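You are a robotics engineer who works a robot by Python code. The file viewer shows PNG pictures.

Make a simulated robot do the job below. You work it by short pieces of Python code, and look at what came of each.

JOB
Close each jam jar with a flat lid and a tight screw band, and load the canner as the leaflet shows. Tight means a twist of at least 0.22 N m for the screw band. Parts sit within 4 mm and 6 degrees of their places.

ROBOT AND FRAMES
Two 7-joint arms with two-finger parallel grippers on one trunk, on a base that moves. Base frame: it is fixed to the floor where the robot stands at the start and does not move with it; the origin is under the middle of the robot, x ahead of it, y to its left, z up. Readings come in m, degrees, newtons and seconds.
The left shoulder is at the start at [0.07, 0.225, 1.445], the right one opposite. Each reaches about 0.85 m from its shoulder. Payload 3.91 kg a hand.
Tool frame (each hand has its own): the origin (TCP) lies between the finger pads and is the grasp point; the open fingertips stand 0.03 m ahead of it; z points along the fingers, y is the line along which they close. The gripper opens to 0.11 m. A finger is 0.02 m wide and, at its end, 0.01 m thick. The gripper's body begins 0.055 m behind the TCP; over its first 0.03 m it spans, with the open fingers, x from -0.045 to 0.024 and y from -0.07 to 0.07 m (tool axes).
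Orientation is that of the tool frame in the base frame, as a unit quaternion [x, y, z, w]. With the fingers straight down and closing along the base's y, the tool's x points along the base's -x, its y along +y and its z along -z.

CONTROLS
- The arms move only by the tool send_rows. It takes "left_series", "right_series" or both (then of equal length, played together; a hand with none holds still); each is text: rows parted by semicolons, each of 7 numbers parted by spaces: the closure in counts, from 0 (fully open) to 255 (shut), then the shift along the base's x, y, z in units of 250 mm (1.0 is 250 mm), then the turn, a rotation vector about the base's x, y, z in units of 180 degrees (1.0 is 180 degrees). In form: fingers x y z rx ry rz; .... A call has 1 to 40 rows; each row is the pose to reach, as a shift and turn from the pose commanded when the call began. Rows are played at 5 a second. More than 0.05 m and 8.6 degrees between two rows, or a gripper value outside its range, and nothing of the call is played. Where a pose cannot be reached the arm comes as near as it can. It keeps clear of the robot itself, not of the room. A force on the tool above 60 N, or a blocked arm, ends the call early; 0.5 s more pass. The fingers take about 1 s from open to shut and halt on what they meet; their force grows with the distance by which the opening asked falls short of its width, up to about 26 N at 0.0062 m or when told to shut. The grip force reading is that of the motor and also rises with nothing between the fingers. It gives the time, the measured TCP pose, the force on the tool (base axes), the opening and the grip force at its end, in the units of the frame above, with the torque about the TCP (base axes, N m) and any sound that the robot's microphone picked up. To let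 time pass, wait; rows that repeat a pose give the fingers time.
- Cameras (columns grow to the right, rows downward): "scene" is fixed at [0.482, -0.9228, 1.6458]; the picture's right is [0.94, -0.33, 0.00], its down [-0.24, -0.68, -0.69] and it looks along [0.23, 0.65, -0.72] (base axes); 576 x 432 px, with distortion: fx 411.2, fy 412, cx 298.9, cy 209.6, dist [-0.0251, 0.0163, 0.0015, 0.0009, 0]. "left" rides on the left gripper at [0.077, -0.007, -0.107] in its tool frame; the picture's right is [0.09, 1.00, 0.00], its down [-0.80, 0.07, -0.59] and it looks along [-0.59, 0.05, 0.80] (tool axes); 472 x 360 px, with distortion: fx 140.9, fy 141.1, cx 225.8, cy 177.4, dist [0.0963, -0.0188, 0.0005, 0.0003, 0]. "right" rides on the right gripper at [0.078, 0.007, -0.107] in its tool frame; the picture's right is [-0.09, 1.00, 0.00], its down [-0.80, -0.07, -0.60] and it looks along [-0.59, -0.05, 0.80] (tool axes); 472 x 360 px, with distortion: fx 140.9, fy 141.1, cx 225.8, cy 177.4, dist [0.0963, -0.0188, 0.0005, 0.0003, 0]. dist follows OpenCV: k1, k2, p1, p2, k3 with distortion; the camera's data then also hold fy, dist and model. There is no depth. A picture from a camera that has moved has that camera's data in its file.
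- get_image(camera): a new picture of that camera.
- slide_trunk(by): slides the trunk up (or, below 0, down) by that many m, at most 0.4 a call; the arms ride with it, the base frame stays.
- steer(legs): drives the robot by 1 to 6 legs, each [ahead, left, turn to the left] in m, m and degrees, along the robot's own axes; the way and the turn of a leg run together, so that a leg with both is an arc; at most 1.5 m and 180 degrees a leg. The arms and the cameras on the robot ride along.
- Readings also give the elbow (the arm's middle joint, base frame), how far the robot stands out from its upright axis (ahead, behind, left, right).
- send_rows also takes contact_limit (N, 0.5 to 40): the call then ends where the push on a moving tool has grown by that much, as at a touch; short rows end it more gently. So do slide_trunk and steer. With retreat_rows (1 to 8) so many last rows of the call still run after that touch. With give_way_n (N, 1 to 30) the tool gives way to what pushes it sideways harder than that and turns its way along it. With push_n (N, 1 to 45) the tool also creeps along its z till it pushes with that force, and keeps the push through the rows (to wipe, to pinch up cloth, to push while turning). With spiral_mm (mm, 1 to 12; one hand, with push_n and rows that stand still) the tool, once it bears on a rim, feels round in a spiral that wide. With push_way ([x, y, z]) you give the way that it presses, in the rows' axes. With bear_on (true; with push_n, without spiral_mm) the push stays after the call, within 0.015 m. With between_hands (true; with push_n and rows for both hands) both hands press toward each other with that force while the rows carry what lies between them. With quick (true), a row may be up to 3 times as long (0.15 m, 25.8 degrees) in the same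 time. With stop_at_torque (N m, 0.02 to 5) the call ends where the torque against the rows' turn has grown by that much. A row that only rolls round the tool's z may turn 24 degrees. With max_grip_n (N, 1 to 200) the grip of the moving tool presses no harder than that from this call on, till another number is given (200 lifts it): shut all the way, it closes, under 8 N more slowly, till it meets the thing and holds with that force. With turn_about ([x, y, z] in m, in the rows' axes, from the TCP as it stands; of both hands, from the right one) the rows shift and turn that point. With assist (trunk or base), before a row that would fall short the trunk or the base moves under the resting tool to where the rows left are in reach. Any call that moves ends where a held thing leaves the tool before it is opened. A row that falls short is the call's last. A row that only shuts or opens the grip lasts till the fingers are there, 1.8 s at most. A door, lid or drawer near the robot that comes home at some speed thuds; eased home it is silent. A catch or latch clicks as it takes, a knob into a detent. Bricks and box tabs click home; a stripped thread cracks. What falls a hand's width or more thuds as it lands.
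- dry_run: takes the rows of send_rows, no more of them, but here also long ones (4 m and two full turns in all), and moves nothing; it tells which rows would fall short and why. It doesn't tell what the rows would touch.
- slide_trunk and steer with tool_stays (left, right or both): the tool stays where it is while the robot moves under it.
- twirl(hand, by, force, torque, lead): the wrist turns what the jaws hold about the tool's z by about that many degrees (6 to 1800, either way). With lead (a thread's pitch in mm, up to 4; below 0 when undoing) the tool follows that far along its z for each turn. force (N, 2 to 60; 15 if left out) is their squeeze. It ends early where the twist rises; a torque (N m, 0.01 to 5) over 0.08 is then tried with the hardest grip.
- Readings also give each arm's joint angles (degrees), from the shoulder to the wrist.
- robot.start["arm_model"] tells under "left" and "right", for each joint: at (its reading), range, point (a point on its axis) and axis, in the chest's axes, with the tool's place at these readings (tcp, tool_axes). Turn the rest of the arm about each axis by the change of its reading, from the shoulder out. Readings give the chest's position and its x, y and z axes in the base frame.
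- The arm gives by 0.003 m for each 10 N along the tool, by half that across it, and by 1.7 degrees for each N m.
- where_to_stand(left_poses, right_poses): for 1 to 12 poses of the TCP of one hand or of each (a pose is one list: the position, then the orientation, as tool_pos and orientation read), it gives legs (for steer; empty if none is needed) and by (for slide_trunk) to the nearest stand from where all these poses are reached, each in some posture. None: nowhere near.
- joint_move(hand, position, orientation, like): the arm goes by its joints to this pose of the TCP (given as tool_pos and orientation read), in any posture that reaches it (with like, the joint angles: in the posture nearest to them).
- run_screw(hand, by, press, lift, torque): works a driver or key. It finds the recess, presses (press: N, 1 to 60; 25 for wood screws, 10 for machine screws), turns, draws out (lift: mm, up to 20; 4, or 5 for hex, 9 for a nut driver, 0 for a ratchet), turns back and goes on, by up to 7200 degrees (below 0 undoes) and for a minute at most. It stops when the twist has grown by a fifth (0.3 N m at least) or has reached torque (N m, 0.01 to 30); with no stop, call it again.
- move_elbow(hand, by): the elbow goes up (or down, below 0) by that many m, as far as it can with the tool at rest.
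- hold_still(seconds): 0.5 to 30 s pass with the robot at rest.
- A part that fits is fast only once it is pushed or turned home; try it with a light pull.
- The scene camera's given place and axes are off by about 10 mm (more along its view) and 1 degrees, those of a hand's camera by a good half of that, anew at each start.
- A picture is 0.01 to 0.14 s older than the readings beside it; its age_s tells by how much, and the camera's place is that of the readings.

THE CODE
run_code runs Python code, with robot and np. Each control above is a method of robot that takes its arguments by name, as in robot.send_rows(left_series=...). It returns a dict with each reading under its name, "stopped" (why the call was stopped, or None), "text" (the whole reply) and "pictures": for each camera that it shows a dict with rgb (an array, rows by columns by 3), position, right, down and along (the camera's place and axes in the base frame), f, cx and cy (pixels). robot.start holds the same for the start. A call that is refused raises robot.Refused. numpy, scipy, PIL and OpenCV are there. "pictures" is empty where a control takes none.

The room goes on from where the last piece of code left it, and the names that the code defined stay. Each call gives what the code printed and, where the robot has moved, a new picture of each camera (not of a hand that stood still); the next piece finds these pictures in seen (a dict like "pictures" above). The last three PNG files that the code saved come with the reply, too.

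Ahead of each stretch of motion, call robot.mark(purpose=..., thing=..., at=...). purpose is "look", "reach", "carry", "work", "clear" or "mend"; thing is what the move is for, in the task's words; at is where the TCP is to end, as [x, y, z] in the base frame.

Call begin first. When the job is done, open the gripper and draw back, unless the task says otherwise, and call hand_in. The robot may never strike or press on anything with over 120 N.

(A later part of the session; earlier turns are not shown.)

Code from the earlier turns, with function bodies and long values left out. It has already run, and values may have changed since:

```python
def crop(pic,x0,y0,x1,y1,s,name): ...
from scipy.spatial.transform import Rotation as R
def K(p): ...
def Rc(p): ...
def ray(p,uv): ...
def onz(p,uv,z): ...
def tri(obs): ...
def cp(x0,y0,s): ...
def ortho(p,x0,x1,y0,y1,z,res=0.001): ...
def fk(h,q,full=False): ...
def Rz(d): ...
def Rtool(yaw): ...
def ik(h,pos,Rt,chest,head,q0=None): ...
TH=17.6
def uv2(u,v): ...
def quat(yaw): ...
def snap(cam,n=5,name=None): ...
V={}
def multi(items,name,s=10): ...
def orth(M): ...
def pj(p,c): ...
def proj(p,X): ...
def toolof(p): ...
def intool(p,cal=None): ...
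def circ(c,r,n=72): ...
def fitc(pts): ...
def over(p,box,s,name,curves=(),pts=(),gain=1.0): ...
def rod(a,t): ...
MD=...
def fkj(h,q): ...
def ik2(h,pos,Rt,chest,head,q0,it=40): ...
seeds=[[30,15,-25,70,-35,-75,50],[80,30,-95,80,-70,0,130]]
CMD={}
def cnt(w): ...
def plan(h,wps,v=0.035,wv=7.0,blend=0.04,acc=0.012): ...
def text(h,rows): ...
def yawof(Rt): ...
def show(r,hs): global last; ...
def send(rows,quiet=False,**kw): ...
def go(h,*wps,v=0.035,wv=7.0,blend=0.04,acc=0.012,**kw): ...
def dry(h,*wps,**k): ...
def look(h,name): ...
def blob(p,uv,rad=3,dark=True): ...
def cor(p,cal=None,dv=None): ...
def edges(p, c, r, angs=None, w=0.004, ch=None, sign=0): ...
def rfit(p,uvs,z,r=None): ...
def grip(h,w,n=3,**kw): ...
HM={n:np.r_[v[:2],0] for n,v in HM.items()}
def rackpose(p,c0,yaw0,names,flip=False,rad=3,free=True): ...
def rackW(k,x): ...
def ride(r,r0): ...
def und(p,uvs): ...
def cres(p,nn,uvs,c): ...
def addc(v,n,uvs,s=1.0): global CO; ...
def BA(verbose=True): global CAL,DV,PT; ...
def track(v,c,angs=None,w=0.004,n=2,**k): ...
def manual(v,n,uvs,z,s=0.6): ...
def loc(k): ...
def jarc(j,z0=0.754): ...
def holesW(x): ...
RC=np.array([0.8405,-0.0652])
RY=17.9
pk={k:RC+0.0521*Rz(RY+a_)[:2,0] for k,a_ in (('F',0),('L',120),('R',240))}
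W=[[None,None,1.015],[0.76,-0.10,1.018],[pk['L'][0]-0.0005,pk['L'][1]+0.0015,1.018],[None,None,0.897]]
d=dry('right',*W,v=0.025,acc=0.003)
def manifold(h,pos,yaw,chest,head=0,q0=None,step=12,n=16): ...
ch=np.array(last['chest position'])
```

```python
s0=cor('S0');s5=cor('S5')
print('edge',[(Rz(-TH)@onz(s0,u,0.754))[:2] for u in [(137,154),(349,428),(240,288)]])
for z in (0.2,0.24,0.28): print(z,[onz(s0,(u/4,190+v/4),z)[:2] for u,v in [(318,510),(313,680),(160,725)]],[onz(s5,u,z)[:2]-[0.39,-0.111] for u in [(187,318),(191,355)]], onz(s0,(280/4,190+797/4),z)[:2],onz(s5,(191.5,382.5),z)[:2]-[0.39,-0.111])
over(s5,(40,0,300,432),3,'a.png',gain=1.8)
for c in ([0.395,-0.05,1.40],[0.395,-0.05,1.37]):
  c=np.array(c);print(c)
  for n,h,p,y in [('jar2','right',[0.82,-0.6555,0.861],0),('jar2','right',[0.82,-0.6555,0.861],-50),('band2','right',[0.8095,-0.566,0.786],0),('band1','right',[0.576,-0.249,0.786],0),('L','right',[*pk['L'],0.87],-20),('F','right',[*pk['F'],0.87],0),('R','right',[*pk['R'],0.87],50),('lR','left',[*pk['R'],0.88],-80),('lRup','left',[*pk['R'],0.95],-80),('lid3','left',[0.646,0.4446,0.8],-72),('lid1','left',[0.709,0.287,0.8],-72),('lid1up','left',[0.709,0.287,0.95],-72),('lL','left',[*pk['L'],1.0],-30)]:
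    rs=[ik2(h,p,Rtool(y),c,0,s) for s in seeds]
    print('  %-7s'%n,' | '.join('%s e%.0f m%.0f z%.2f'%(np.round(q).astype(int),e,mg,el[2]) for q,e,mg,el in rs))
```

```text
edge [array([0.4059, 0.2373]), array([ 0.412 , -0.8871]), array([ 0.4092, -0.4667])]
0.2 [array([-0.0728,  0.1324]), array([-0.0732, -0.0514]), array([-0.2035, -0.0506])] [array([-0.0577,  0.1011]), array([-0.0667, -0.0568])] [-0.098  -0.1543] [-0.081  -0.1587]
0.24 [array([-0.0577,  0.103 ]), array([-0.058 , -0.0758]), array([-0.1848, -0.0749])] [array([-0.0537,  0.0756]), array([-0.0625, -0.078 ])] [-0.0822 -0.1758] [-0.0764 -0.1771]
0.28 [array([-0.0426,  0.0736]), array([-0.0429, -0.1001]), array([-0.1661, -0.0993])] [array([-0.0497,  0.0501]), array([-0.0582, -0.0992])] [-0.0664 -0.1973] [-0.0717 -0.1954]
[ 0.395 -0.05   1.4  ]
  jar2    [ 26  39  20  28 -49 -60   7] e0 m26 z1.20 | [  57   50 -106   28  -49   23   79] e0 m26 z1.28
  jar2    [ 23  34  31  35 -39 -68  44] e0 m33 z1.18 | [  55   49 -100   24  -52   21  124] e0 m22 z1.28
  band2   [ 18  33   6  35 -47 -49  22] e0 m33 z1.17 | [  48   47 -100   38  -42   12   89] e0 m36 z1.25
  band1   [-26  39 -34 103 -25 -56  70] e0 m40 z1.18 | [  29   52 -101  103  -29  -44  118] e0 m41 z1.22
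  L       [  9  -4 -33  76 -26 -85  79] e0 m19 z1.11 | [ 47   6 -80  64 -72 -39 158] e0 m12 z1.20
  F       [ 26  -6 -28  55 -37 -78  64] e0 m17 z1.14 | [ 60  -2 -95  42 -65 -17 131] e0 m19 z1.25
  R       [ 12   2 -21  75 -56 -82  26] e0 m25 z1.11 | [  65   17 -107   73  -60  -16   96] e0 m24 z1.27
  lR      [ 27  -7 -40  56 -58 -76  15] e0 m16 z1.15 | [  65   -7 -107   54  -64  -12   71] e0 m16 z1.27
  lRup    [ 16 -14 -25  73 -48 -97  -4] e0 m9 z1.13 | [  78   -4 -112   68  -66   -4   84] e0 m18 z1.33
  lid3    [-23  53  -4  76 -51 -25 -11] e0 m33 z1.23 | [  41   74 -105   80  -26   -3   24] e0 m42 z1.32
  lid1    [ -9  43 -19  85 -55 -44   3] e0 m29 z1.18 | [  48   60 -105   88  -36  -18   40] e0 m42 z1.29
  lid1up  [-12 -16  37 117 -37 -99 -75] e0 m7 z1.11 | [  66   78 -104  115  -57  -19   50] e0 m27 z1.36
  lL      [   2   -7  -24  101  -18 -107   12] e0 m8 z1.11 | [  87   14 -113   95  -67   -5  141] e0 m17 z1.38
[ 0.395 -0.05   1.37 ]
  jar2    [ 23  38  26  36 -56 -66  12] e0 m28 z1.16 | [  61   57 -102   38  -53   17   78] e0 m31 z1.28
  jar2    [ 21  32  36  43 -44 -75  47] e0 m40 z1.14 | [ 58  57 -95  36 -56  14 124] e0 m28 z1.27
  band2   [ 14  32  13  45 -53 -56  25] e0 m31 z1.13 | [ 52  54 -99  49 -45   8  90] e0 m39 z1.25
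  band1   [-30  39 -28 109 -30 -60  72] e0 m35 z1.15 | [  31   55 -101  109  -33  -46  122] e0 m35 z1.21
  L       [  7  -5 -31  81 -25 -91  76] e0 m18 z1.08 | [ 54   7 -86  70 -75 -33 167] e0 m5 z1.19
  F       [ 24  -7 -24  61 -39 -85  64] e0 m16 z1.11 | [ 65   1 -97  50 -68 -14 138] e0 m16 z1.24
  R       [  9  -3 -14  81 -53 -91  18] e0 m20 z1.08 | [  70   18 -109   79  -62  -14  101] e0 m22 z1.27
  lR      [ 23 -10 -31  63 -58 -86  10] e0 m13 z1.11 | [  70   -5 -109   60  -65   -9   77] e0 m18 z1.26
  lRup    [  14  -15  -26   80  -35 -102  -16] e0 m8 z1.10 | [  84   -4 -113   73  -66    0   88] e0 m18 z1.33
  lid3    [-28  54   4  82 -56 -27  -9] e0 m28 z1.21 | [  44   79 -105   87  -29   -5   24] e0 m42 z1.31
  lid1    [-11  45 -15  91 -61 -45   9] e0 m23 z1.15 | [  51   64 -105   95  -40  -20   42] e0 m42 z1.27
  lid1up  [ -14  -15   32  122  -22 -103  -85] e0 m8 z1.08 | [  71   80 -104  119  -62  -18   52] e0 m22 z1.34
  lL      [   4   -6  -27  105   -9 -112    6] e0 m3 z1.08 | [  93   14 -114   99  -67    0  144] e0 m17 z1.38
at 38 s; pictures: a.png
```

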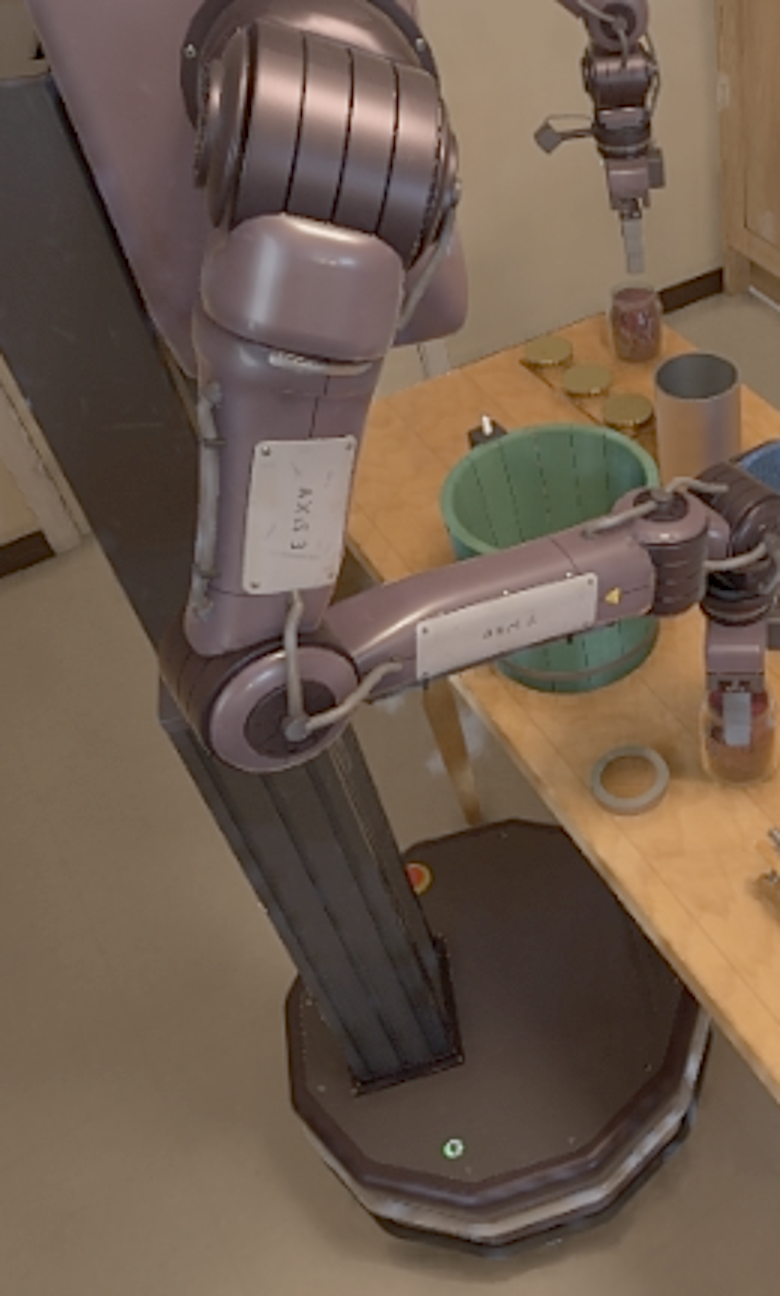

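```python
robot.mark(purpose='carry',thing='jam jar (near)',at=[*pk['F'],0.87])
r=go('right',[None,None,0.97],[0.71,-0.24,1.015],v=0.025,acc=0.003)
if not r['stopped']:
    c0=np.array(r['chest position'])
    r=robot.steer(legs=[[0.015,0.055,0]],tool_stays='left');show(r,['left','right'])
    look('right','R5');look('left','L12')
    print(np.array(r['chest position'])-c0)
```

```text
t 40.9 stopped: None {"right joints allow a turn about the tool's z of": [150.0, -10.0]}
  right pos [0.7101, -0.241, 1.0163] cmd [ 0.71  -0.24   1.015] yaw -19.8/-20.0 tilt [-0.1 -0.1] F [-0.1, 0.1, -4.6] M [0.0, -0.03, 0.01] w 0.0615 g 24.1 q [-19.5, 4.5, -17.3, 128.3, -5.1, -108.5, 42.3] el [0.3803, -0.3512, 1.1126] chest [0.3957, -0.1071, 1.4008]
t 42.6 stopped: None {}
  left pos [0.7663, 0.4341, 0.9285] cmd [0.762  0.4355 0.93  ] yaw -9.9/-10.0 tilt [-0.1 -0.2] F [-0.1, -0.7, -0.5] M [0.0, 0.0, 0.0] w 0.083 g 0.1 q [82.7, 79.9, -123.1, 90.8, -49.7, -1.8, 91.1] el [0.5462, 0.4608, 1.3792] chest [0.4107, -0.0511, 1.4003]
  right pos [0.7263, -0.1862, 1.0163] cmd [ 0.71  -0.24   1.015] yaw -19.8/-20.0 tilt [-0.1 -0.1] F [0.9, 0.5, -4.3] M [-0.02, -0.03, 0.04] w 0.0615 g 24.0 q [-19.5, 4.5, -17.3, 128.4, -5.1, -108.5, 42.3] el [0.3941, -0.2963, 1.113] chest [0.4107, -0.0511, 1.4003]
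R5 tool by cam [ 0.726  -0.1865  1.016 ] yaw -20.03 tilt [-0.25 -0.09]
L12 tool by cam [0.7652 0.4364 0.9301] yaw -9.82 tilt [-0.14 -0.09]
[ 0.015   0.056  -0.0005]
at 43 s; pictures: scene, right
```

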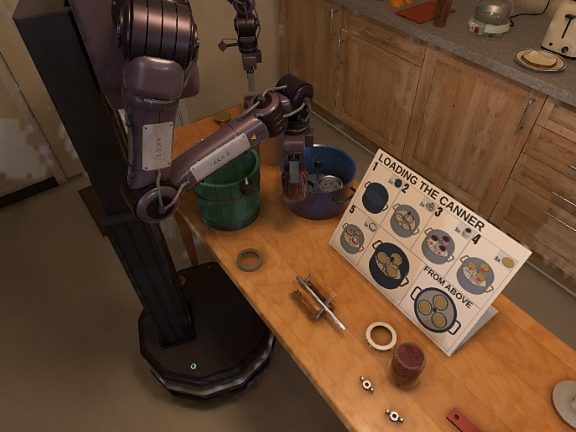

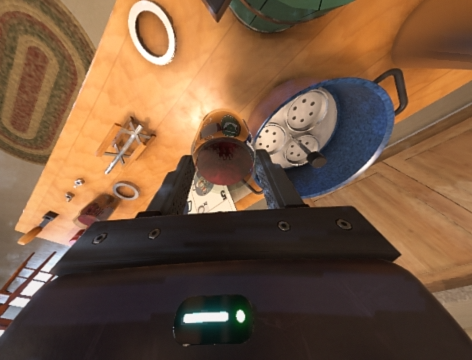

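```python
CMD['right']['p']=np.array([0.726,-0.1863,1.0155]);V['R5']['cmd']=dict(CMD['right'])
CMD['left']['p']=np.array([0.765,0.435,0.9297]);V['L12']['cmd']=dict(CMD['left'])
p=loc('R5');c=CMD['right']['p']
x,er,uv=rackpose(p,[*RC,0.763],RY,[n for n in HM if n[0]=='B']+['A1','A2','C0','C1'],False,3,free=False);print(x,er)
over(p,(170,70,400,210),6,'a.png',curves=jarc(c,c[2]-0.107),pts=holesW(x).values())
dry('right',[0.88,-0.11,1.016,-5],[*pk['F'],1.016,0],[None,None,0.868])
dry('right',[0.78,-0.06,1.016,-20],[*pk['L'],1.016,-20],[None,None,0.868])
dry('right',[*pk['R'],1.016,50],[None,None,0.868]);
```

```text
Traceback (most recent call last):
  File "code34", line 5, in <module>
    x,er,uv=rackpose(p,[*RC,0.763],RY,[n for n in HM if n[0]=='B']+['A1','A2','C0','C1'],False,3,free=False);print(x,er)
            ~~~~~~~~^^^^^^^^^^^^^^^^^^^^^^^^^^^^^^^^^^^^^^^^^^^^^^^^^^^^^^^^^^^^^^^^^^^^^^^^^^^^^^^^^^^^^^^^
  File "code16", line 7, in rackpose
    X=np.array([HM[n] for n in names]);x=np.r_[c0,0,0,yaw0]
                ~~^^^
KeyError: 'C0'
at 43 s; pictures: none, as the robot has not moved
```

```python
HM['C0']=(HM['C1']+HM['C4']+HM['C2']+HM['C5'])/2-HM['C3']
x,er,uv=rackpose(p,[*RC,0.763],RY,[n for n in HM if n[0]=='B']+['A1','A2','C0','C1'],False,3,free=False);print(x,er)
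over(p,(170,70,400,210),6,'a.png',curves=jarc(c,c[2]-0.107),pts=holesW(x).values())
dry('right',[0.88,-0.11,1.016,-5],[*pk['F'],1.016,0],[None,None,0.868])
dry('right',[0.78,-0.06,1.016,-20],[*pk['L'],1.016,-20],[None,None,0.868])
dry('right',[*pk['R'],1.016,50],[None,None,0.868]);
```

```text
[ 0.8397 -0.0659  0.763   0.     -0.     18.1588] 0.5653620750393183
13 right hand would fall short: row 8, 9, 10, 11, 12, 13 (row 8: the arm would meet the robot's body; short by 0.017 m and 1.0 degrees; another posture of the arm reaches the last pose; with assist the robot looks for a place from which the rows are in reach)
12 every row is in reach
16 right hand would fall short: row 4, 5, 6, 7, 8, 9, 10, 11, 12, 13, 14, 15, 16 (row 4: the arm would meet the robot's body; short by 0.01 m and 5.0 degrees; another posture of the arm reaches the last pose; with assist the robot looks for a place from which the rows are in reach)
at 43 s; pictures: scene, a.png
```

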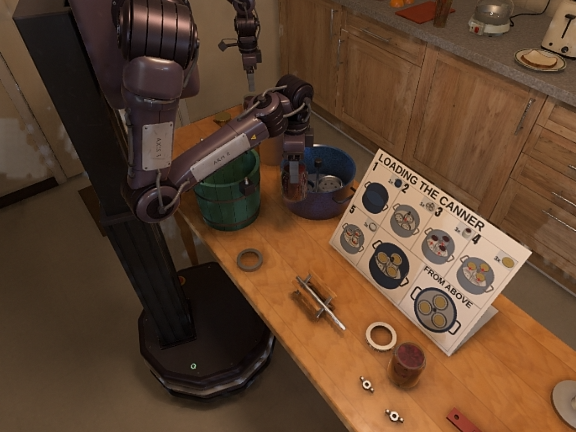

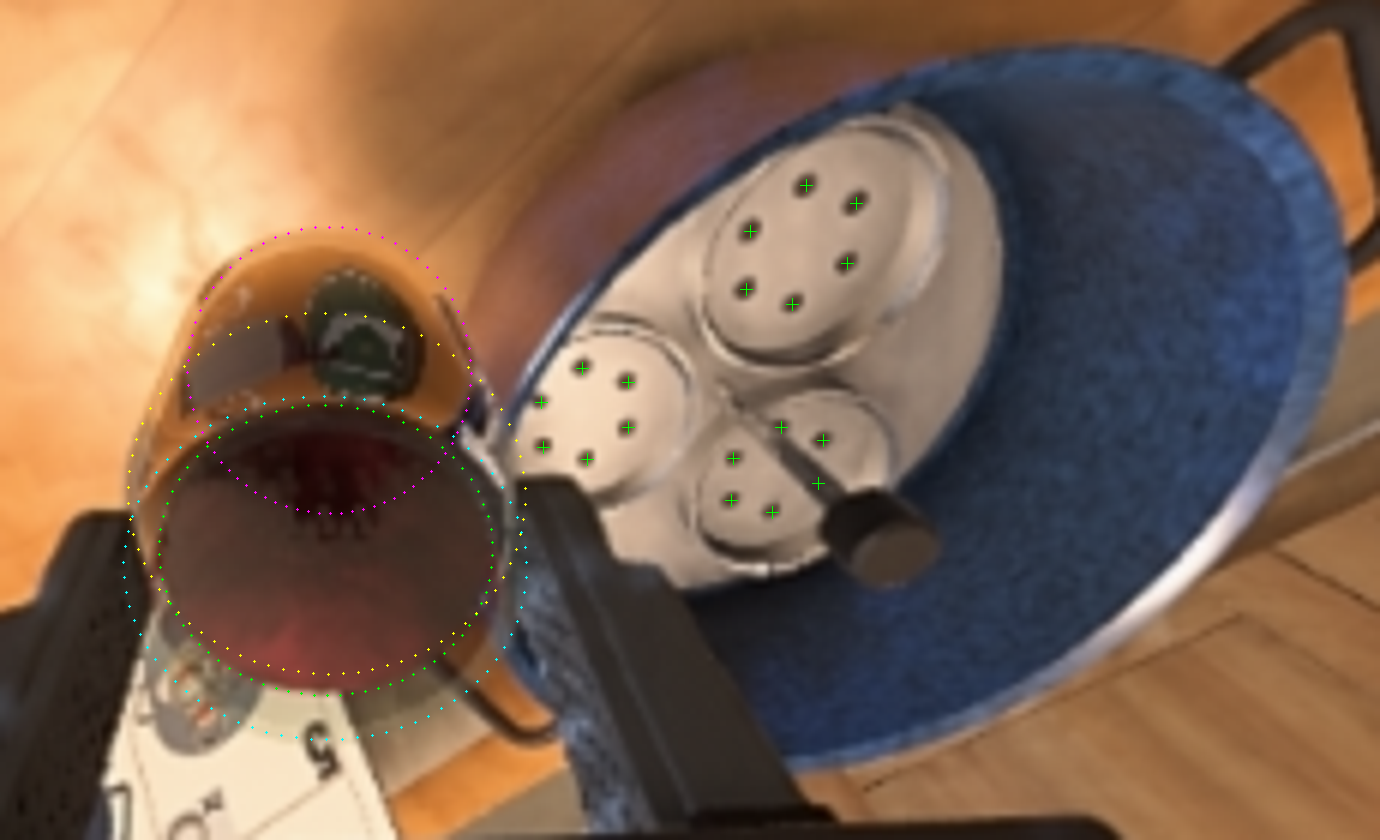

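```python
snap('scene',name='S6')
multi([(V['R4'],(180,95,270,205)),(V['R5'],(180,95,270,205))],'a.png',8)
over(cor('S6'),(270,140,320,210),16,'b.png',curves=jarc(c,c[2]-0.107),gain=1.5)
over(cor('S6'),(270,140,320,210),16,'c.png',gain=1.5)
```

```text
at 43 s; pictures: a.png, b.png, c.png
```

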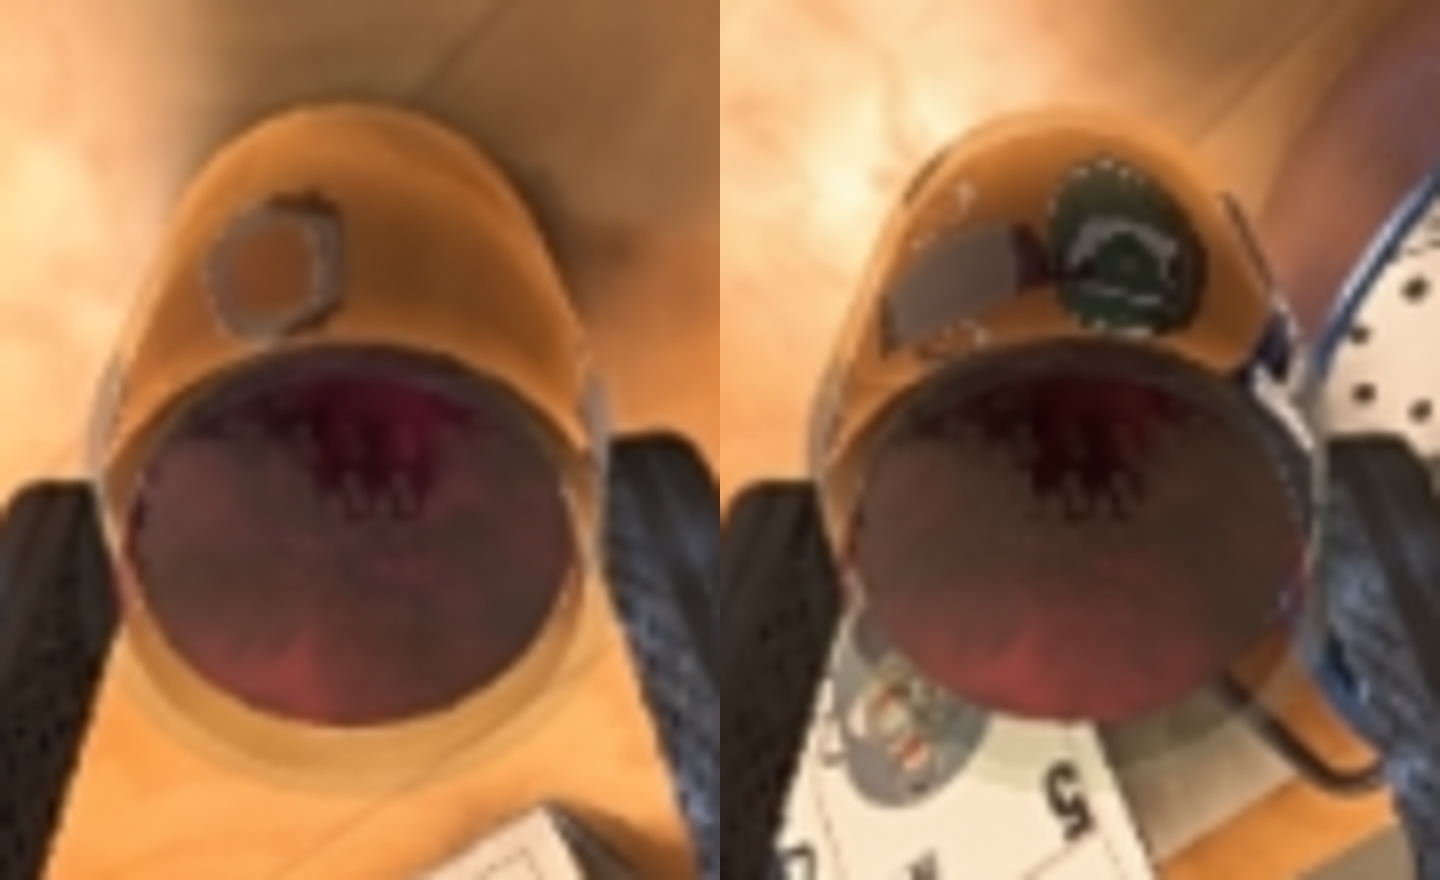

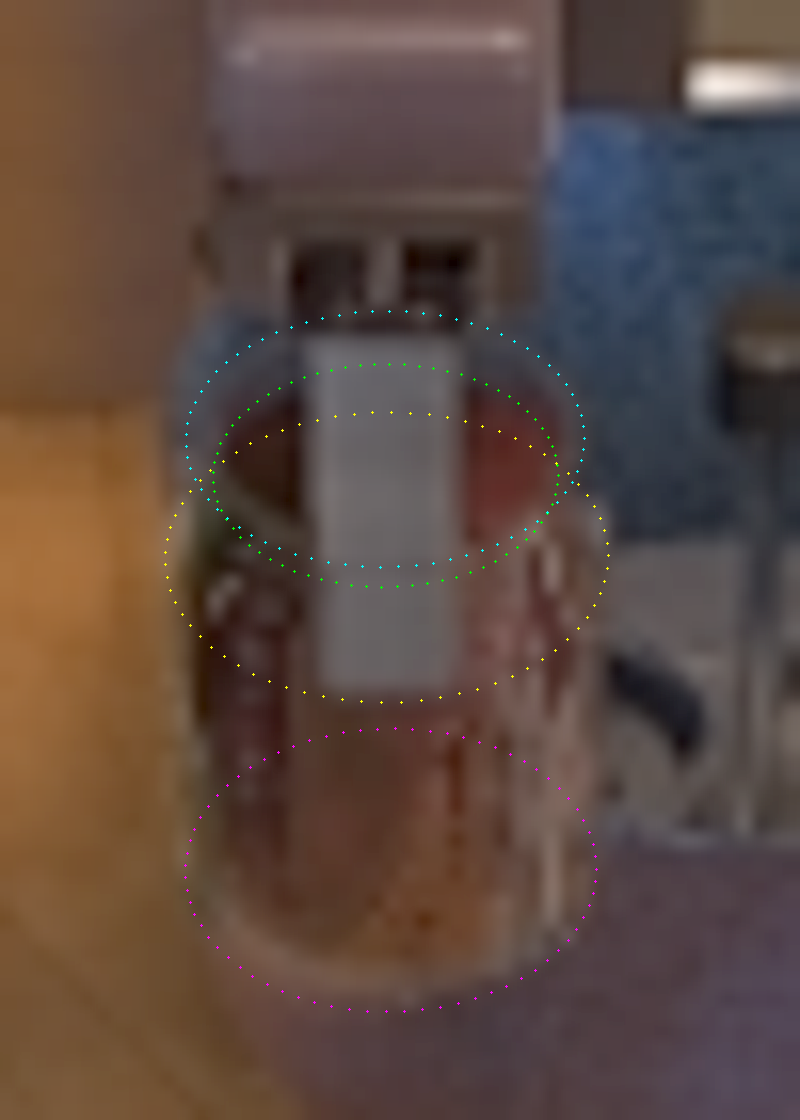

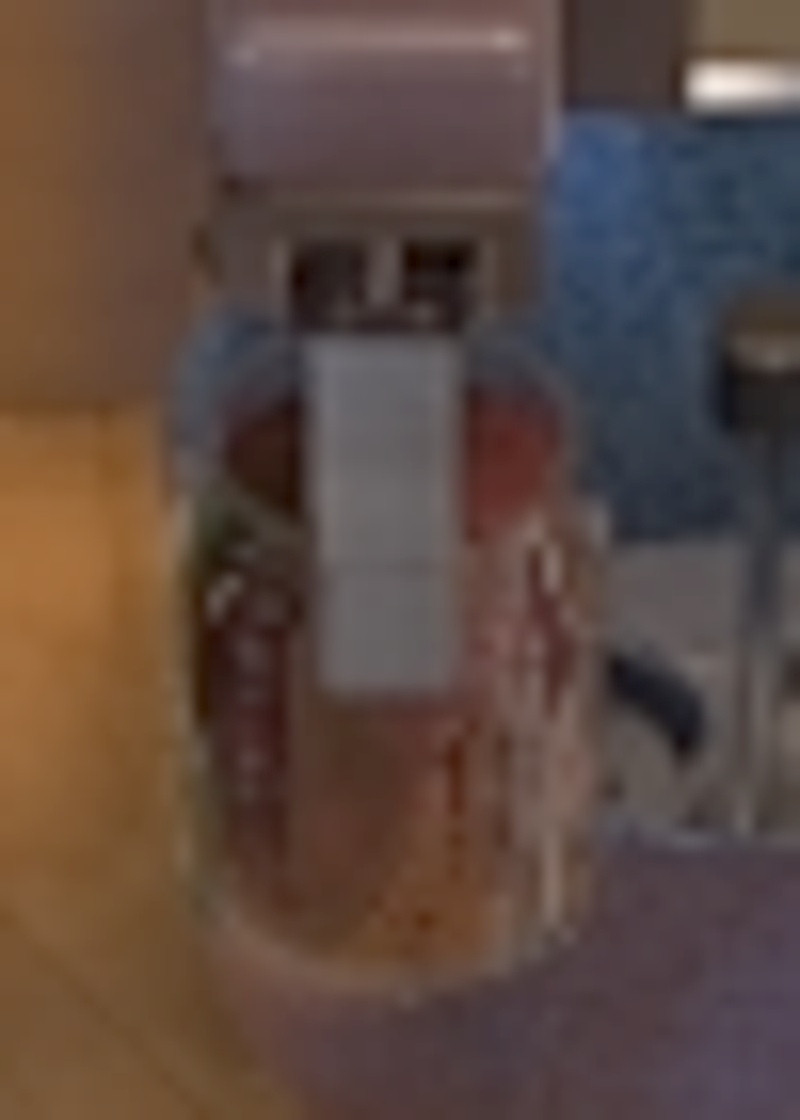

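```python
robot.mark(purpose='carry',thing='jam jar (near)',at=[0.801,-0.031,0.87])
r=go('right',[0.78,-0.06,1.016],[0.8010,-0.0308,1.016],[None,None,0.897],v=0.025,acc=0.005,blend=0.03)
look('right','R6');p=loc('R6');c=CMD['right']['p']
over(p,(110,30,340,215),5.5,'a.png',curves=jarc(c,c[2]-0.107)+[circ([0.801,-0.0308,0.777],0.04)],pts=holesW(x).values())
```

```text
t 46.1 stopped: None {"right joints allow a turn about the tool's z of": [120.0, -310.0]}
  right pos [0.8007, -0.0328, 0.8971] cmd [ 0.801  -0.0308  0.897 ] yaw -19.8/-20.0 tilt [-0.1 -0.1] F [0.3, -0.9, -3.3] M [0.0, 0.01, 0.01] w 0.0615 g 24.4 q [4.0, -3.1, -37.0, 85.7, -2.5, -90.7, 59.3] el [0.5111, -0.2517, 1.1056] chest [0.411, -0.0516, 1.4003]
R6 tool by cam [ 0.8009 -0.0315  0.8968] yaw -19.91 tilt [-0.27 -0.18]
at 46 s; pictures: scene, right, a.png
```

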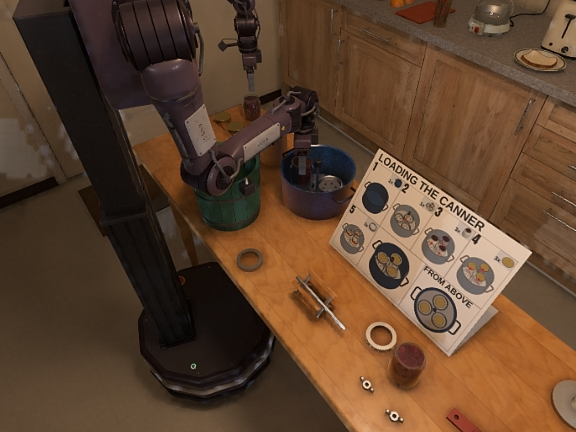

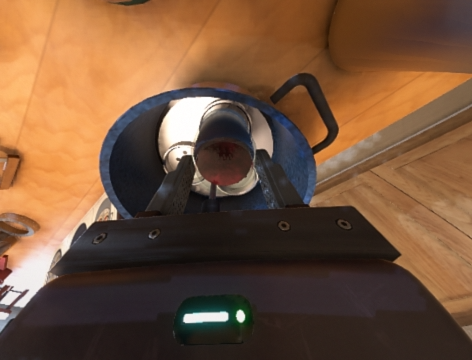

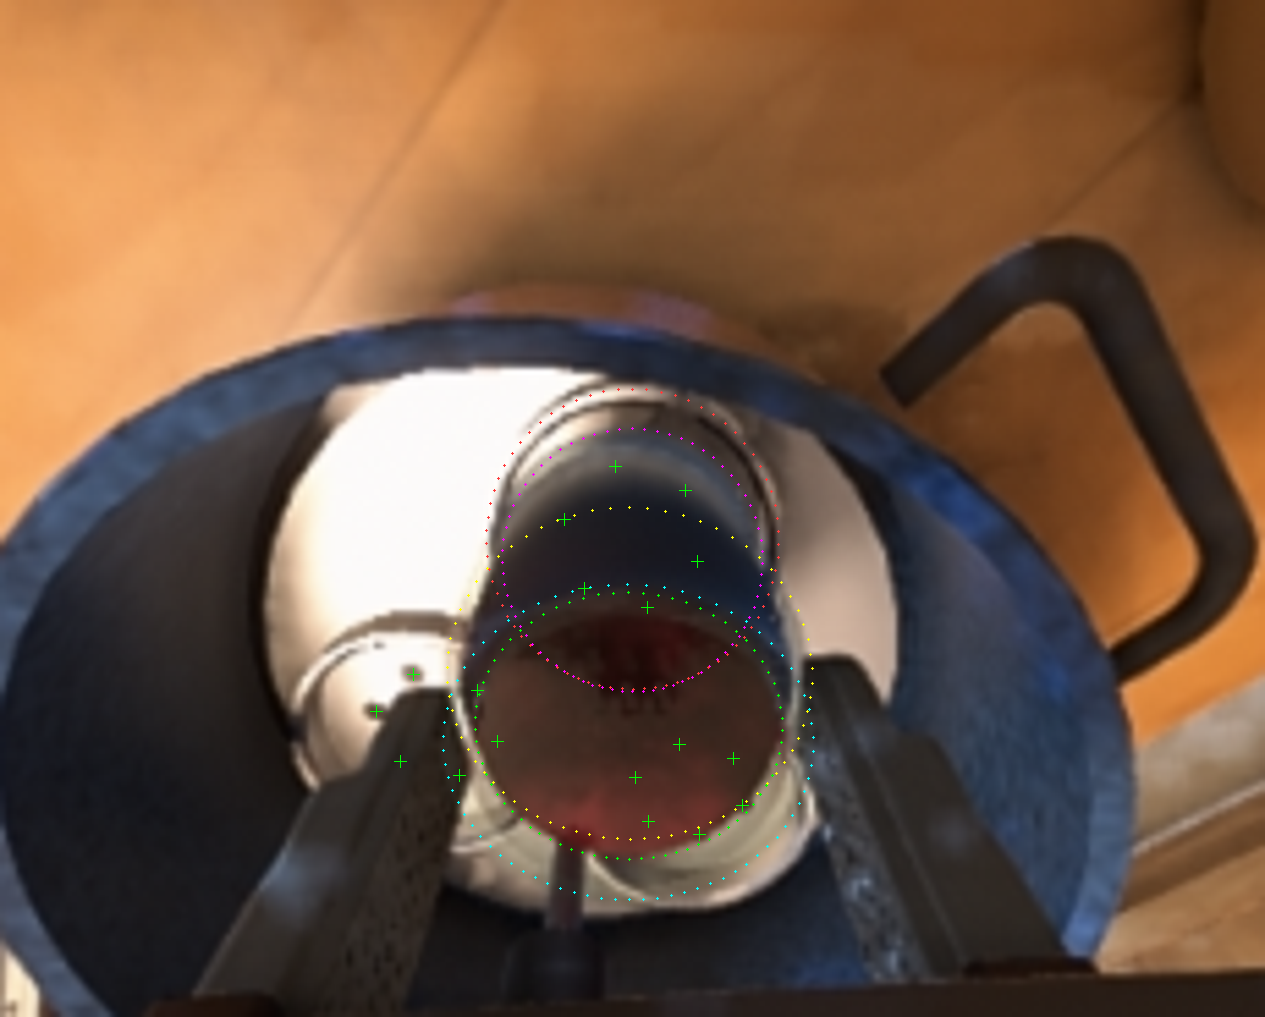

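```python
r=go('right',[None,None,0.864],v=0.004,acc=0.003,contact_limit=5)
```

```text
t 48.7 stopped: stopped in row 10 (right hand): the force on the tool changed by as much as was asked; the commanded pose now lies on the row's line, as far along as the tool got {"right joints allow a turn about the tool's z of": [70.0, -360.0], 'stopped in row 10 (right hand)': "the force on the tool changed by as much as was asked; the commanded pose now lies on the row's line, as far along as the tool got"}
  right pos [0.8007, -0.032, 0.8688] cmd [ 0.801  -0.0308  0.8688] yaw -19.8/-20.0 tilt [-0.1 -0.1] F [0.8, -0.6, -3.2] M [0.03, 0.0, -0.01] w 0.0615 g 23.5 q [4.5, -3.3, -37.2, 80.7, -2.1, -86.3, 59.1] el [0.5163, -0.2516, 1.1023] chest [0.4112, -0.0515, 1.4003]
at 49 s; pictures: scene, right
```

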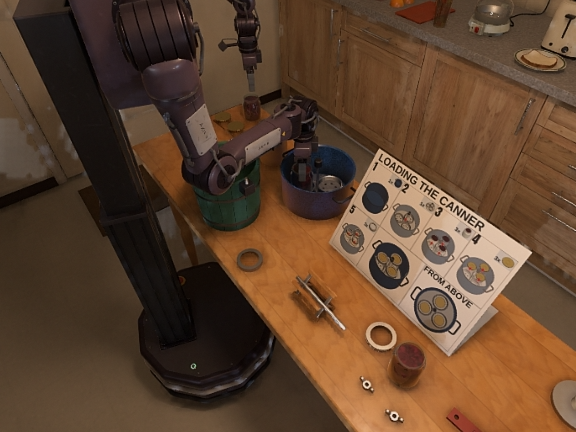

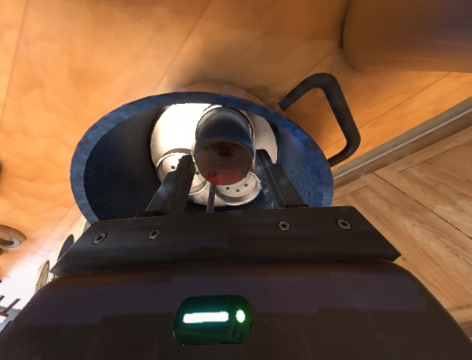

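```python
robot.mark(purpose='clear',thing='jam jar (near)',at=[0.801,-0.031,0.97])
grip('right',0.077,1)
look('right','R7');p=loc('R7')
W=[[None,None,0.975],[0.73,-0.27,0.975,-35,0.082],[0.82,-0.655,0.97,-50],[None,None,0.925]]
d=dry('right',*W)
if 'every row is in reach' in d['text']:
    robot.mark(purpose='reach',thing='jam jar (far right)',at=[0.82,-0.655,0.861])
    r=go('right',*W);look('right','R8');look('left','L12');snap('scene',name='S7')
    over(loc('R8'),(175,80,285,180),10,'a.png',curves=jarc([0.82,-0.655]))
    e,c=track(loc('L12'),[0.762,0.432,0.8385,0.027],angs=np.arange(-110,100,10),ch=[0,1,0],sign=1)
    over(loc('L12'),(175,80,285,180),10,'b.png',curves=jarc(c))
    over(cor('S7'),(275,135,365,215),13,'c.png',curves=jarc([0.801,-0.031],0.763)[:2],pts=holesW(x).values(),gain=1.3)
```

```text
t 49.5 stopped: None {'left_mean force': [0.0, 0.01, -0.24], 'right_mean force': [0.18, -0.27, -1.2], "right joints allow a turn about the tool's z of": [70.0, -360.0]}
  right pos [0.8008, -0.0323, 0.8684] cmd [ 0.801  -0.0308  0.8688] yaw -19.8/-20.0 tilt [-0.1 -0.1] F [-0.4, 1.3, 0.2] M [0.0, 0.01, 0.03] w 0.0767 g 0.1 q [4.6, -3.4, -37.1, 80.5, -2.2, -86.3, 59.0] el [0.5192, -0.251, 1.1061] chest [0.4112, -0.0533, 1.4012]
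R7 tool by cam [ 0.8022 -0.0318  0.8689] yaw -19.92 tilt [-0.34 -0.06]
25 right hand would fall short: row 16, 17, 18, 19, 20, 21, 22, 23, 24, 25 (row 16: the arm would meet the robot's body; short by 0.034 m and 1.0 degrees; another posture of the arm reaches the last pose; with assist the robot looks for a place from which the rows are in reach)
at 50 s; pictures: scene, right
```

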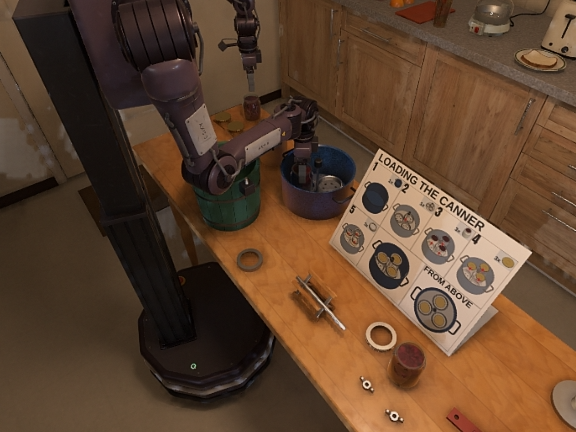

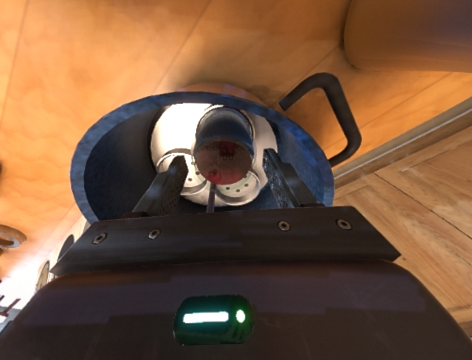

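```python
for y1,y2,z in [(-60,-90,0.95),(-35,-90,0.95),(-60,-70,0.93),(-20,-20,0.95),(0,30,0.95),(-60,-120,0.95)]:
    print(y1,y2,z);dry('right',[None,None,0.96],[0.75,-0.27,z,y1,0.082],[0.82,-0.655,z,y2],[None,None,0.861])
ch=np.array(last['chest position'])
print('here');manifold('right',CMD['right']['p'],-20,ch,q0=last['right_joint angles'],n=12)
print('jar2');manifold('right',[0.82,-0.655,0.925],-20,ch,q0=[26,39,20,28,-49,-60,27],n=12)
```

```text
-60 -90 0.95
25 every row is in reach
-35 -90 0.95
25 every row is in reach
-60 -70 0.93
25 every row is in reach
-20 -20 0.95
25 right hand would fall short: row 13, 14, 15, 16, 17, 18, 19, 20, 21, 22, 23, 24, 25 (row 13: the arm would meet the robot's body; short by 0.024 m and 0.0 degrees; another posture of the arm reaches the last pose; with assist the robot looks for a place from which the rows are in reach)
0 30 0.95
25 right hand would fall short: row 11, 12, 13, 14, 15, 16, 17, 18, 19, 20, 21, 22, 23, 24, 25 (row 11: the arm would meet the robot's body; short by 0.035 m and 3.0 degrees; another posture of the arm reaches the last pose; with assist the robot looks for a place from which the rows are in reach)
-60 -120 0.95
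25 every row is in reach
here
    [  62    4 -106   70  -63  -20  175] [ 0.74 -0.28  1.26] -3
    [ 54   6 -94  69 -68 -29 168] [ 0.72 -0.29  1.23] 4
    [ 47   7 -82  67 -72 -39 161] [ 0.7 -0.3  1.2] 11
    [ 39   6 -70  66 -74 -49 153] [ 0.67 -0.29  1.17] 10
    [ 32   5 -58  66 -74 -59 145] [ 0.65 -0.29  1.15] 10
    [ 25   2 -48  67 -72 -69 136] [ 0.62 -0.28  1.14] 12
    [ 19   0 -40  69 -66 -76 124] [ 0.59 -0.27  1.12] 18
    [ 14  -1 -36  72 -56 -81 111] [ 0.57 -0.26  1.12] 22
    [ 11  -2 -34  75 -44 -84  98] [ 0.55 -0.26  1.11] 21
    [  8  -2 -34  78 -30 -85  85] [ 0.53 -0.26  1.11] 21
    [  6  -3 -36  79 -16 -86  72] [ 0.52 -0.25  1.11] 20
    [  5  -3 -37  80  -2 -86  59] [ 0.52 -0.25  1.11] 20
    [  4  -5 -39  79  12 -86  47] [ 0.52 -0.24  1.11] 18
    [  4  -6 -40  78  27 -85  34] [ 0.51 -0.23  1.11] 17
    [  4  -9 -40  76  40 -84  21] [ 0.52 -0.22  1.11] 14
    [  5 -13 -39  73  53 -82   8] [ 0.52 -0.2   1.11] 10
    [  5 -17 -36  70  64 -78  -5] [ 0.52 -0.18  1.12] 6
    [  5 -23 -29  68  71 -71 -17] [ 0.52 -0.15  1.13] 0
    [  4 -30 -20  66  74 -62 -28] [ 0.51 -0.12  1.15] -7
    [  4 -38  -9  66  74 -52 -36] [ 0.51 -0.09  1.17] -15
    [  5 -45   3  67  72 -42 -44] [ 0.52 -0.07  1.19] -22
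    [  8 -52  16  68  69 -32 -51] [ 0.52 -0.05  1.22] -29
jar2
    [ 33  19  43  49  64 -79 -89] [ 0.64 -0.39  1.17] 20
    [ 28  19  40  54  53 -84 -77] [ 0.62 -0.39  1.16] 31
    [ 24  18  40  58  41 -87 -64] [ 0.6  -0.39  1.15] 28
    [ 21  18  41  61  27 -88 -51] [ 0.59 -0.39  1.14] 27
    [ 19  18  43  63  13 -89 -39] [ 0.58 -0.39  1.14] 26
    [ 18  19  45  63  -1 -89 -26] [ 0.58 -0.39  1.14] 26
    [ 17  20  46  63 -16 -89 -14] [ 0.57 -0.4   1.14] 26
    [ 17  22  48  61 -30 -88  -1] [ 0.57 -0.41  1.15] 27
    [ 18  25  47  57 -43 -86  11] [ 0.57 -0.42  1.15] 29
    [ 18  29  45  53 -55 -83  24] [ 0.57 -0.44  1.16] 29
    [ 19  33  39  48 -65 -78  36] [ 0.57 -0.46  1.18] 19
    [ 19  39  30  44 -71 -69  46] [ 0.57 -0.48  1.19] 13
    [ 20  44  19  42 -75 -59  54] [ 0.57 -0.49  1.21] 9
    [ 22  49   6  41 -76 -48  61] [ 0.57 -0.51  1.23] 8
    [ 24  53  -7  42 -76 -37  67] [ 0.57 -0.52  1.24] 8
    [ 28  57 -21  43 -74 -26  73] [ 0.57 -0.53  1.26] 10
    [ 32  61 -36  44 -72 -17  78] [ 0.57 -0.54  1.28] 12
    [ 38  63 -51  46 -69  -9  83] [ 0.58 -0.54  1.29] 15
    [ 45  65 -65  48 -66  -2  88] [ 0.58 -0.55  1.31] 18
    [ 53  66 -80  50 -62   5  93] [ 0.59 -0.55  1.32] 22
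    [ 61  67 -95  52 -58  10  98] [ 0.6  -0.55  1.33] 26
    [  70   67 -110   54  -53   15  104] [ 0.6  -0.55  1.35] 31
    [  78   66 -125   56  -48   19  109] [ 0.61 -0.55  1.36] 22
at 50 s; pictures: scene
```

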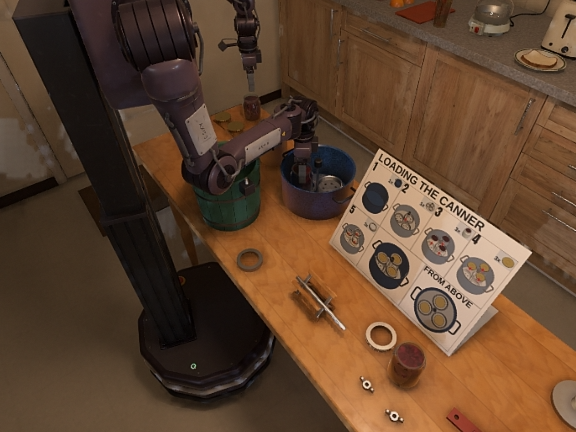

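```python
W=[[None,None,0.965],[0.75,-0.27,0.945,-55,0.082],[0.82,-0.655,0.925,-78]]
d=dry('right',*W,blend=0.025)
if 'every row is in reach' in d['text']:
    robot.mark(purpose='reach',thing='jam jar (far right)',at=[0.82,-0.655,0.861])
    r=go('right',*W,blend=0.025);look('right','R8');look('left','L12');snap('scene',name='S7')
    over(loc('R8'),(175,80,285,180),10,'a.png',curves=jarc([0.82,-0.655]))
    e,c=track(loc('L12'),[0.762,0.432,0.8385,0.027],angs=np.arange(-110,100,10),ch=[0,1,0],sign=1)
    over(loc('L12'),(175,80,285,180),10,'b.png',curves=jarc(c))
    over(cor('S7'),(275,135,365,215),13,'c.png',curves=jarc([0.801,-0.031],0.763)[:2],pts=holesW(x).values(),gain=1.3)
```

```text
23 every row is in reach
t 54.6 stopped: None {"right joints allow a turn about the tool's z of": [280.0, -300.0]}
  right pos [0.8215, -0.6563, 0.9254] cmd [ 0.82  -0.655  0.925] yaw -77.9/-78.0 tilt [0.1 0.3] F [0.0, -0.3, 0.6] M [0.0, 0.01, 0.01] w 0.0829 g 0.0 q [18.6, 18.3, 43.8, 63.6, 7.0, -89.6, 23.9] el [0.5802, -0.3884, 1.1378] chest [0.4101, -0.0554, 1.4014]
R8 tool by cam [ 0.8193 -0.656   0.9258] yaw -78.02 tilt [0.08 0.24]
L12 tool by cam [0.7643 0.4352 0.9289] yaw -9.84 tilt [-0.16 -0.1 ]
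track  [0.7636 0.4335 0.8385 0.0275] 0.00014 16
at 55 s; pictures: scene, right, a.png, b.png, c.png
```

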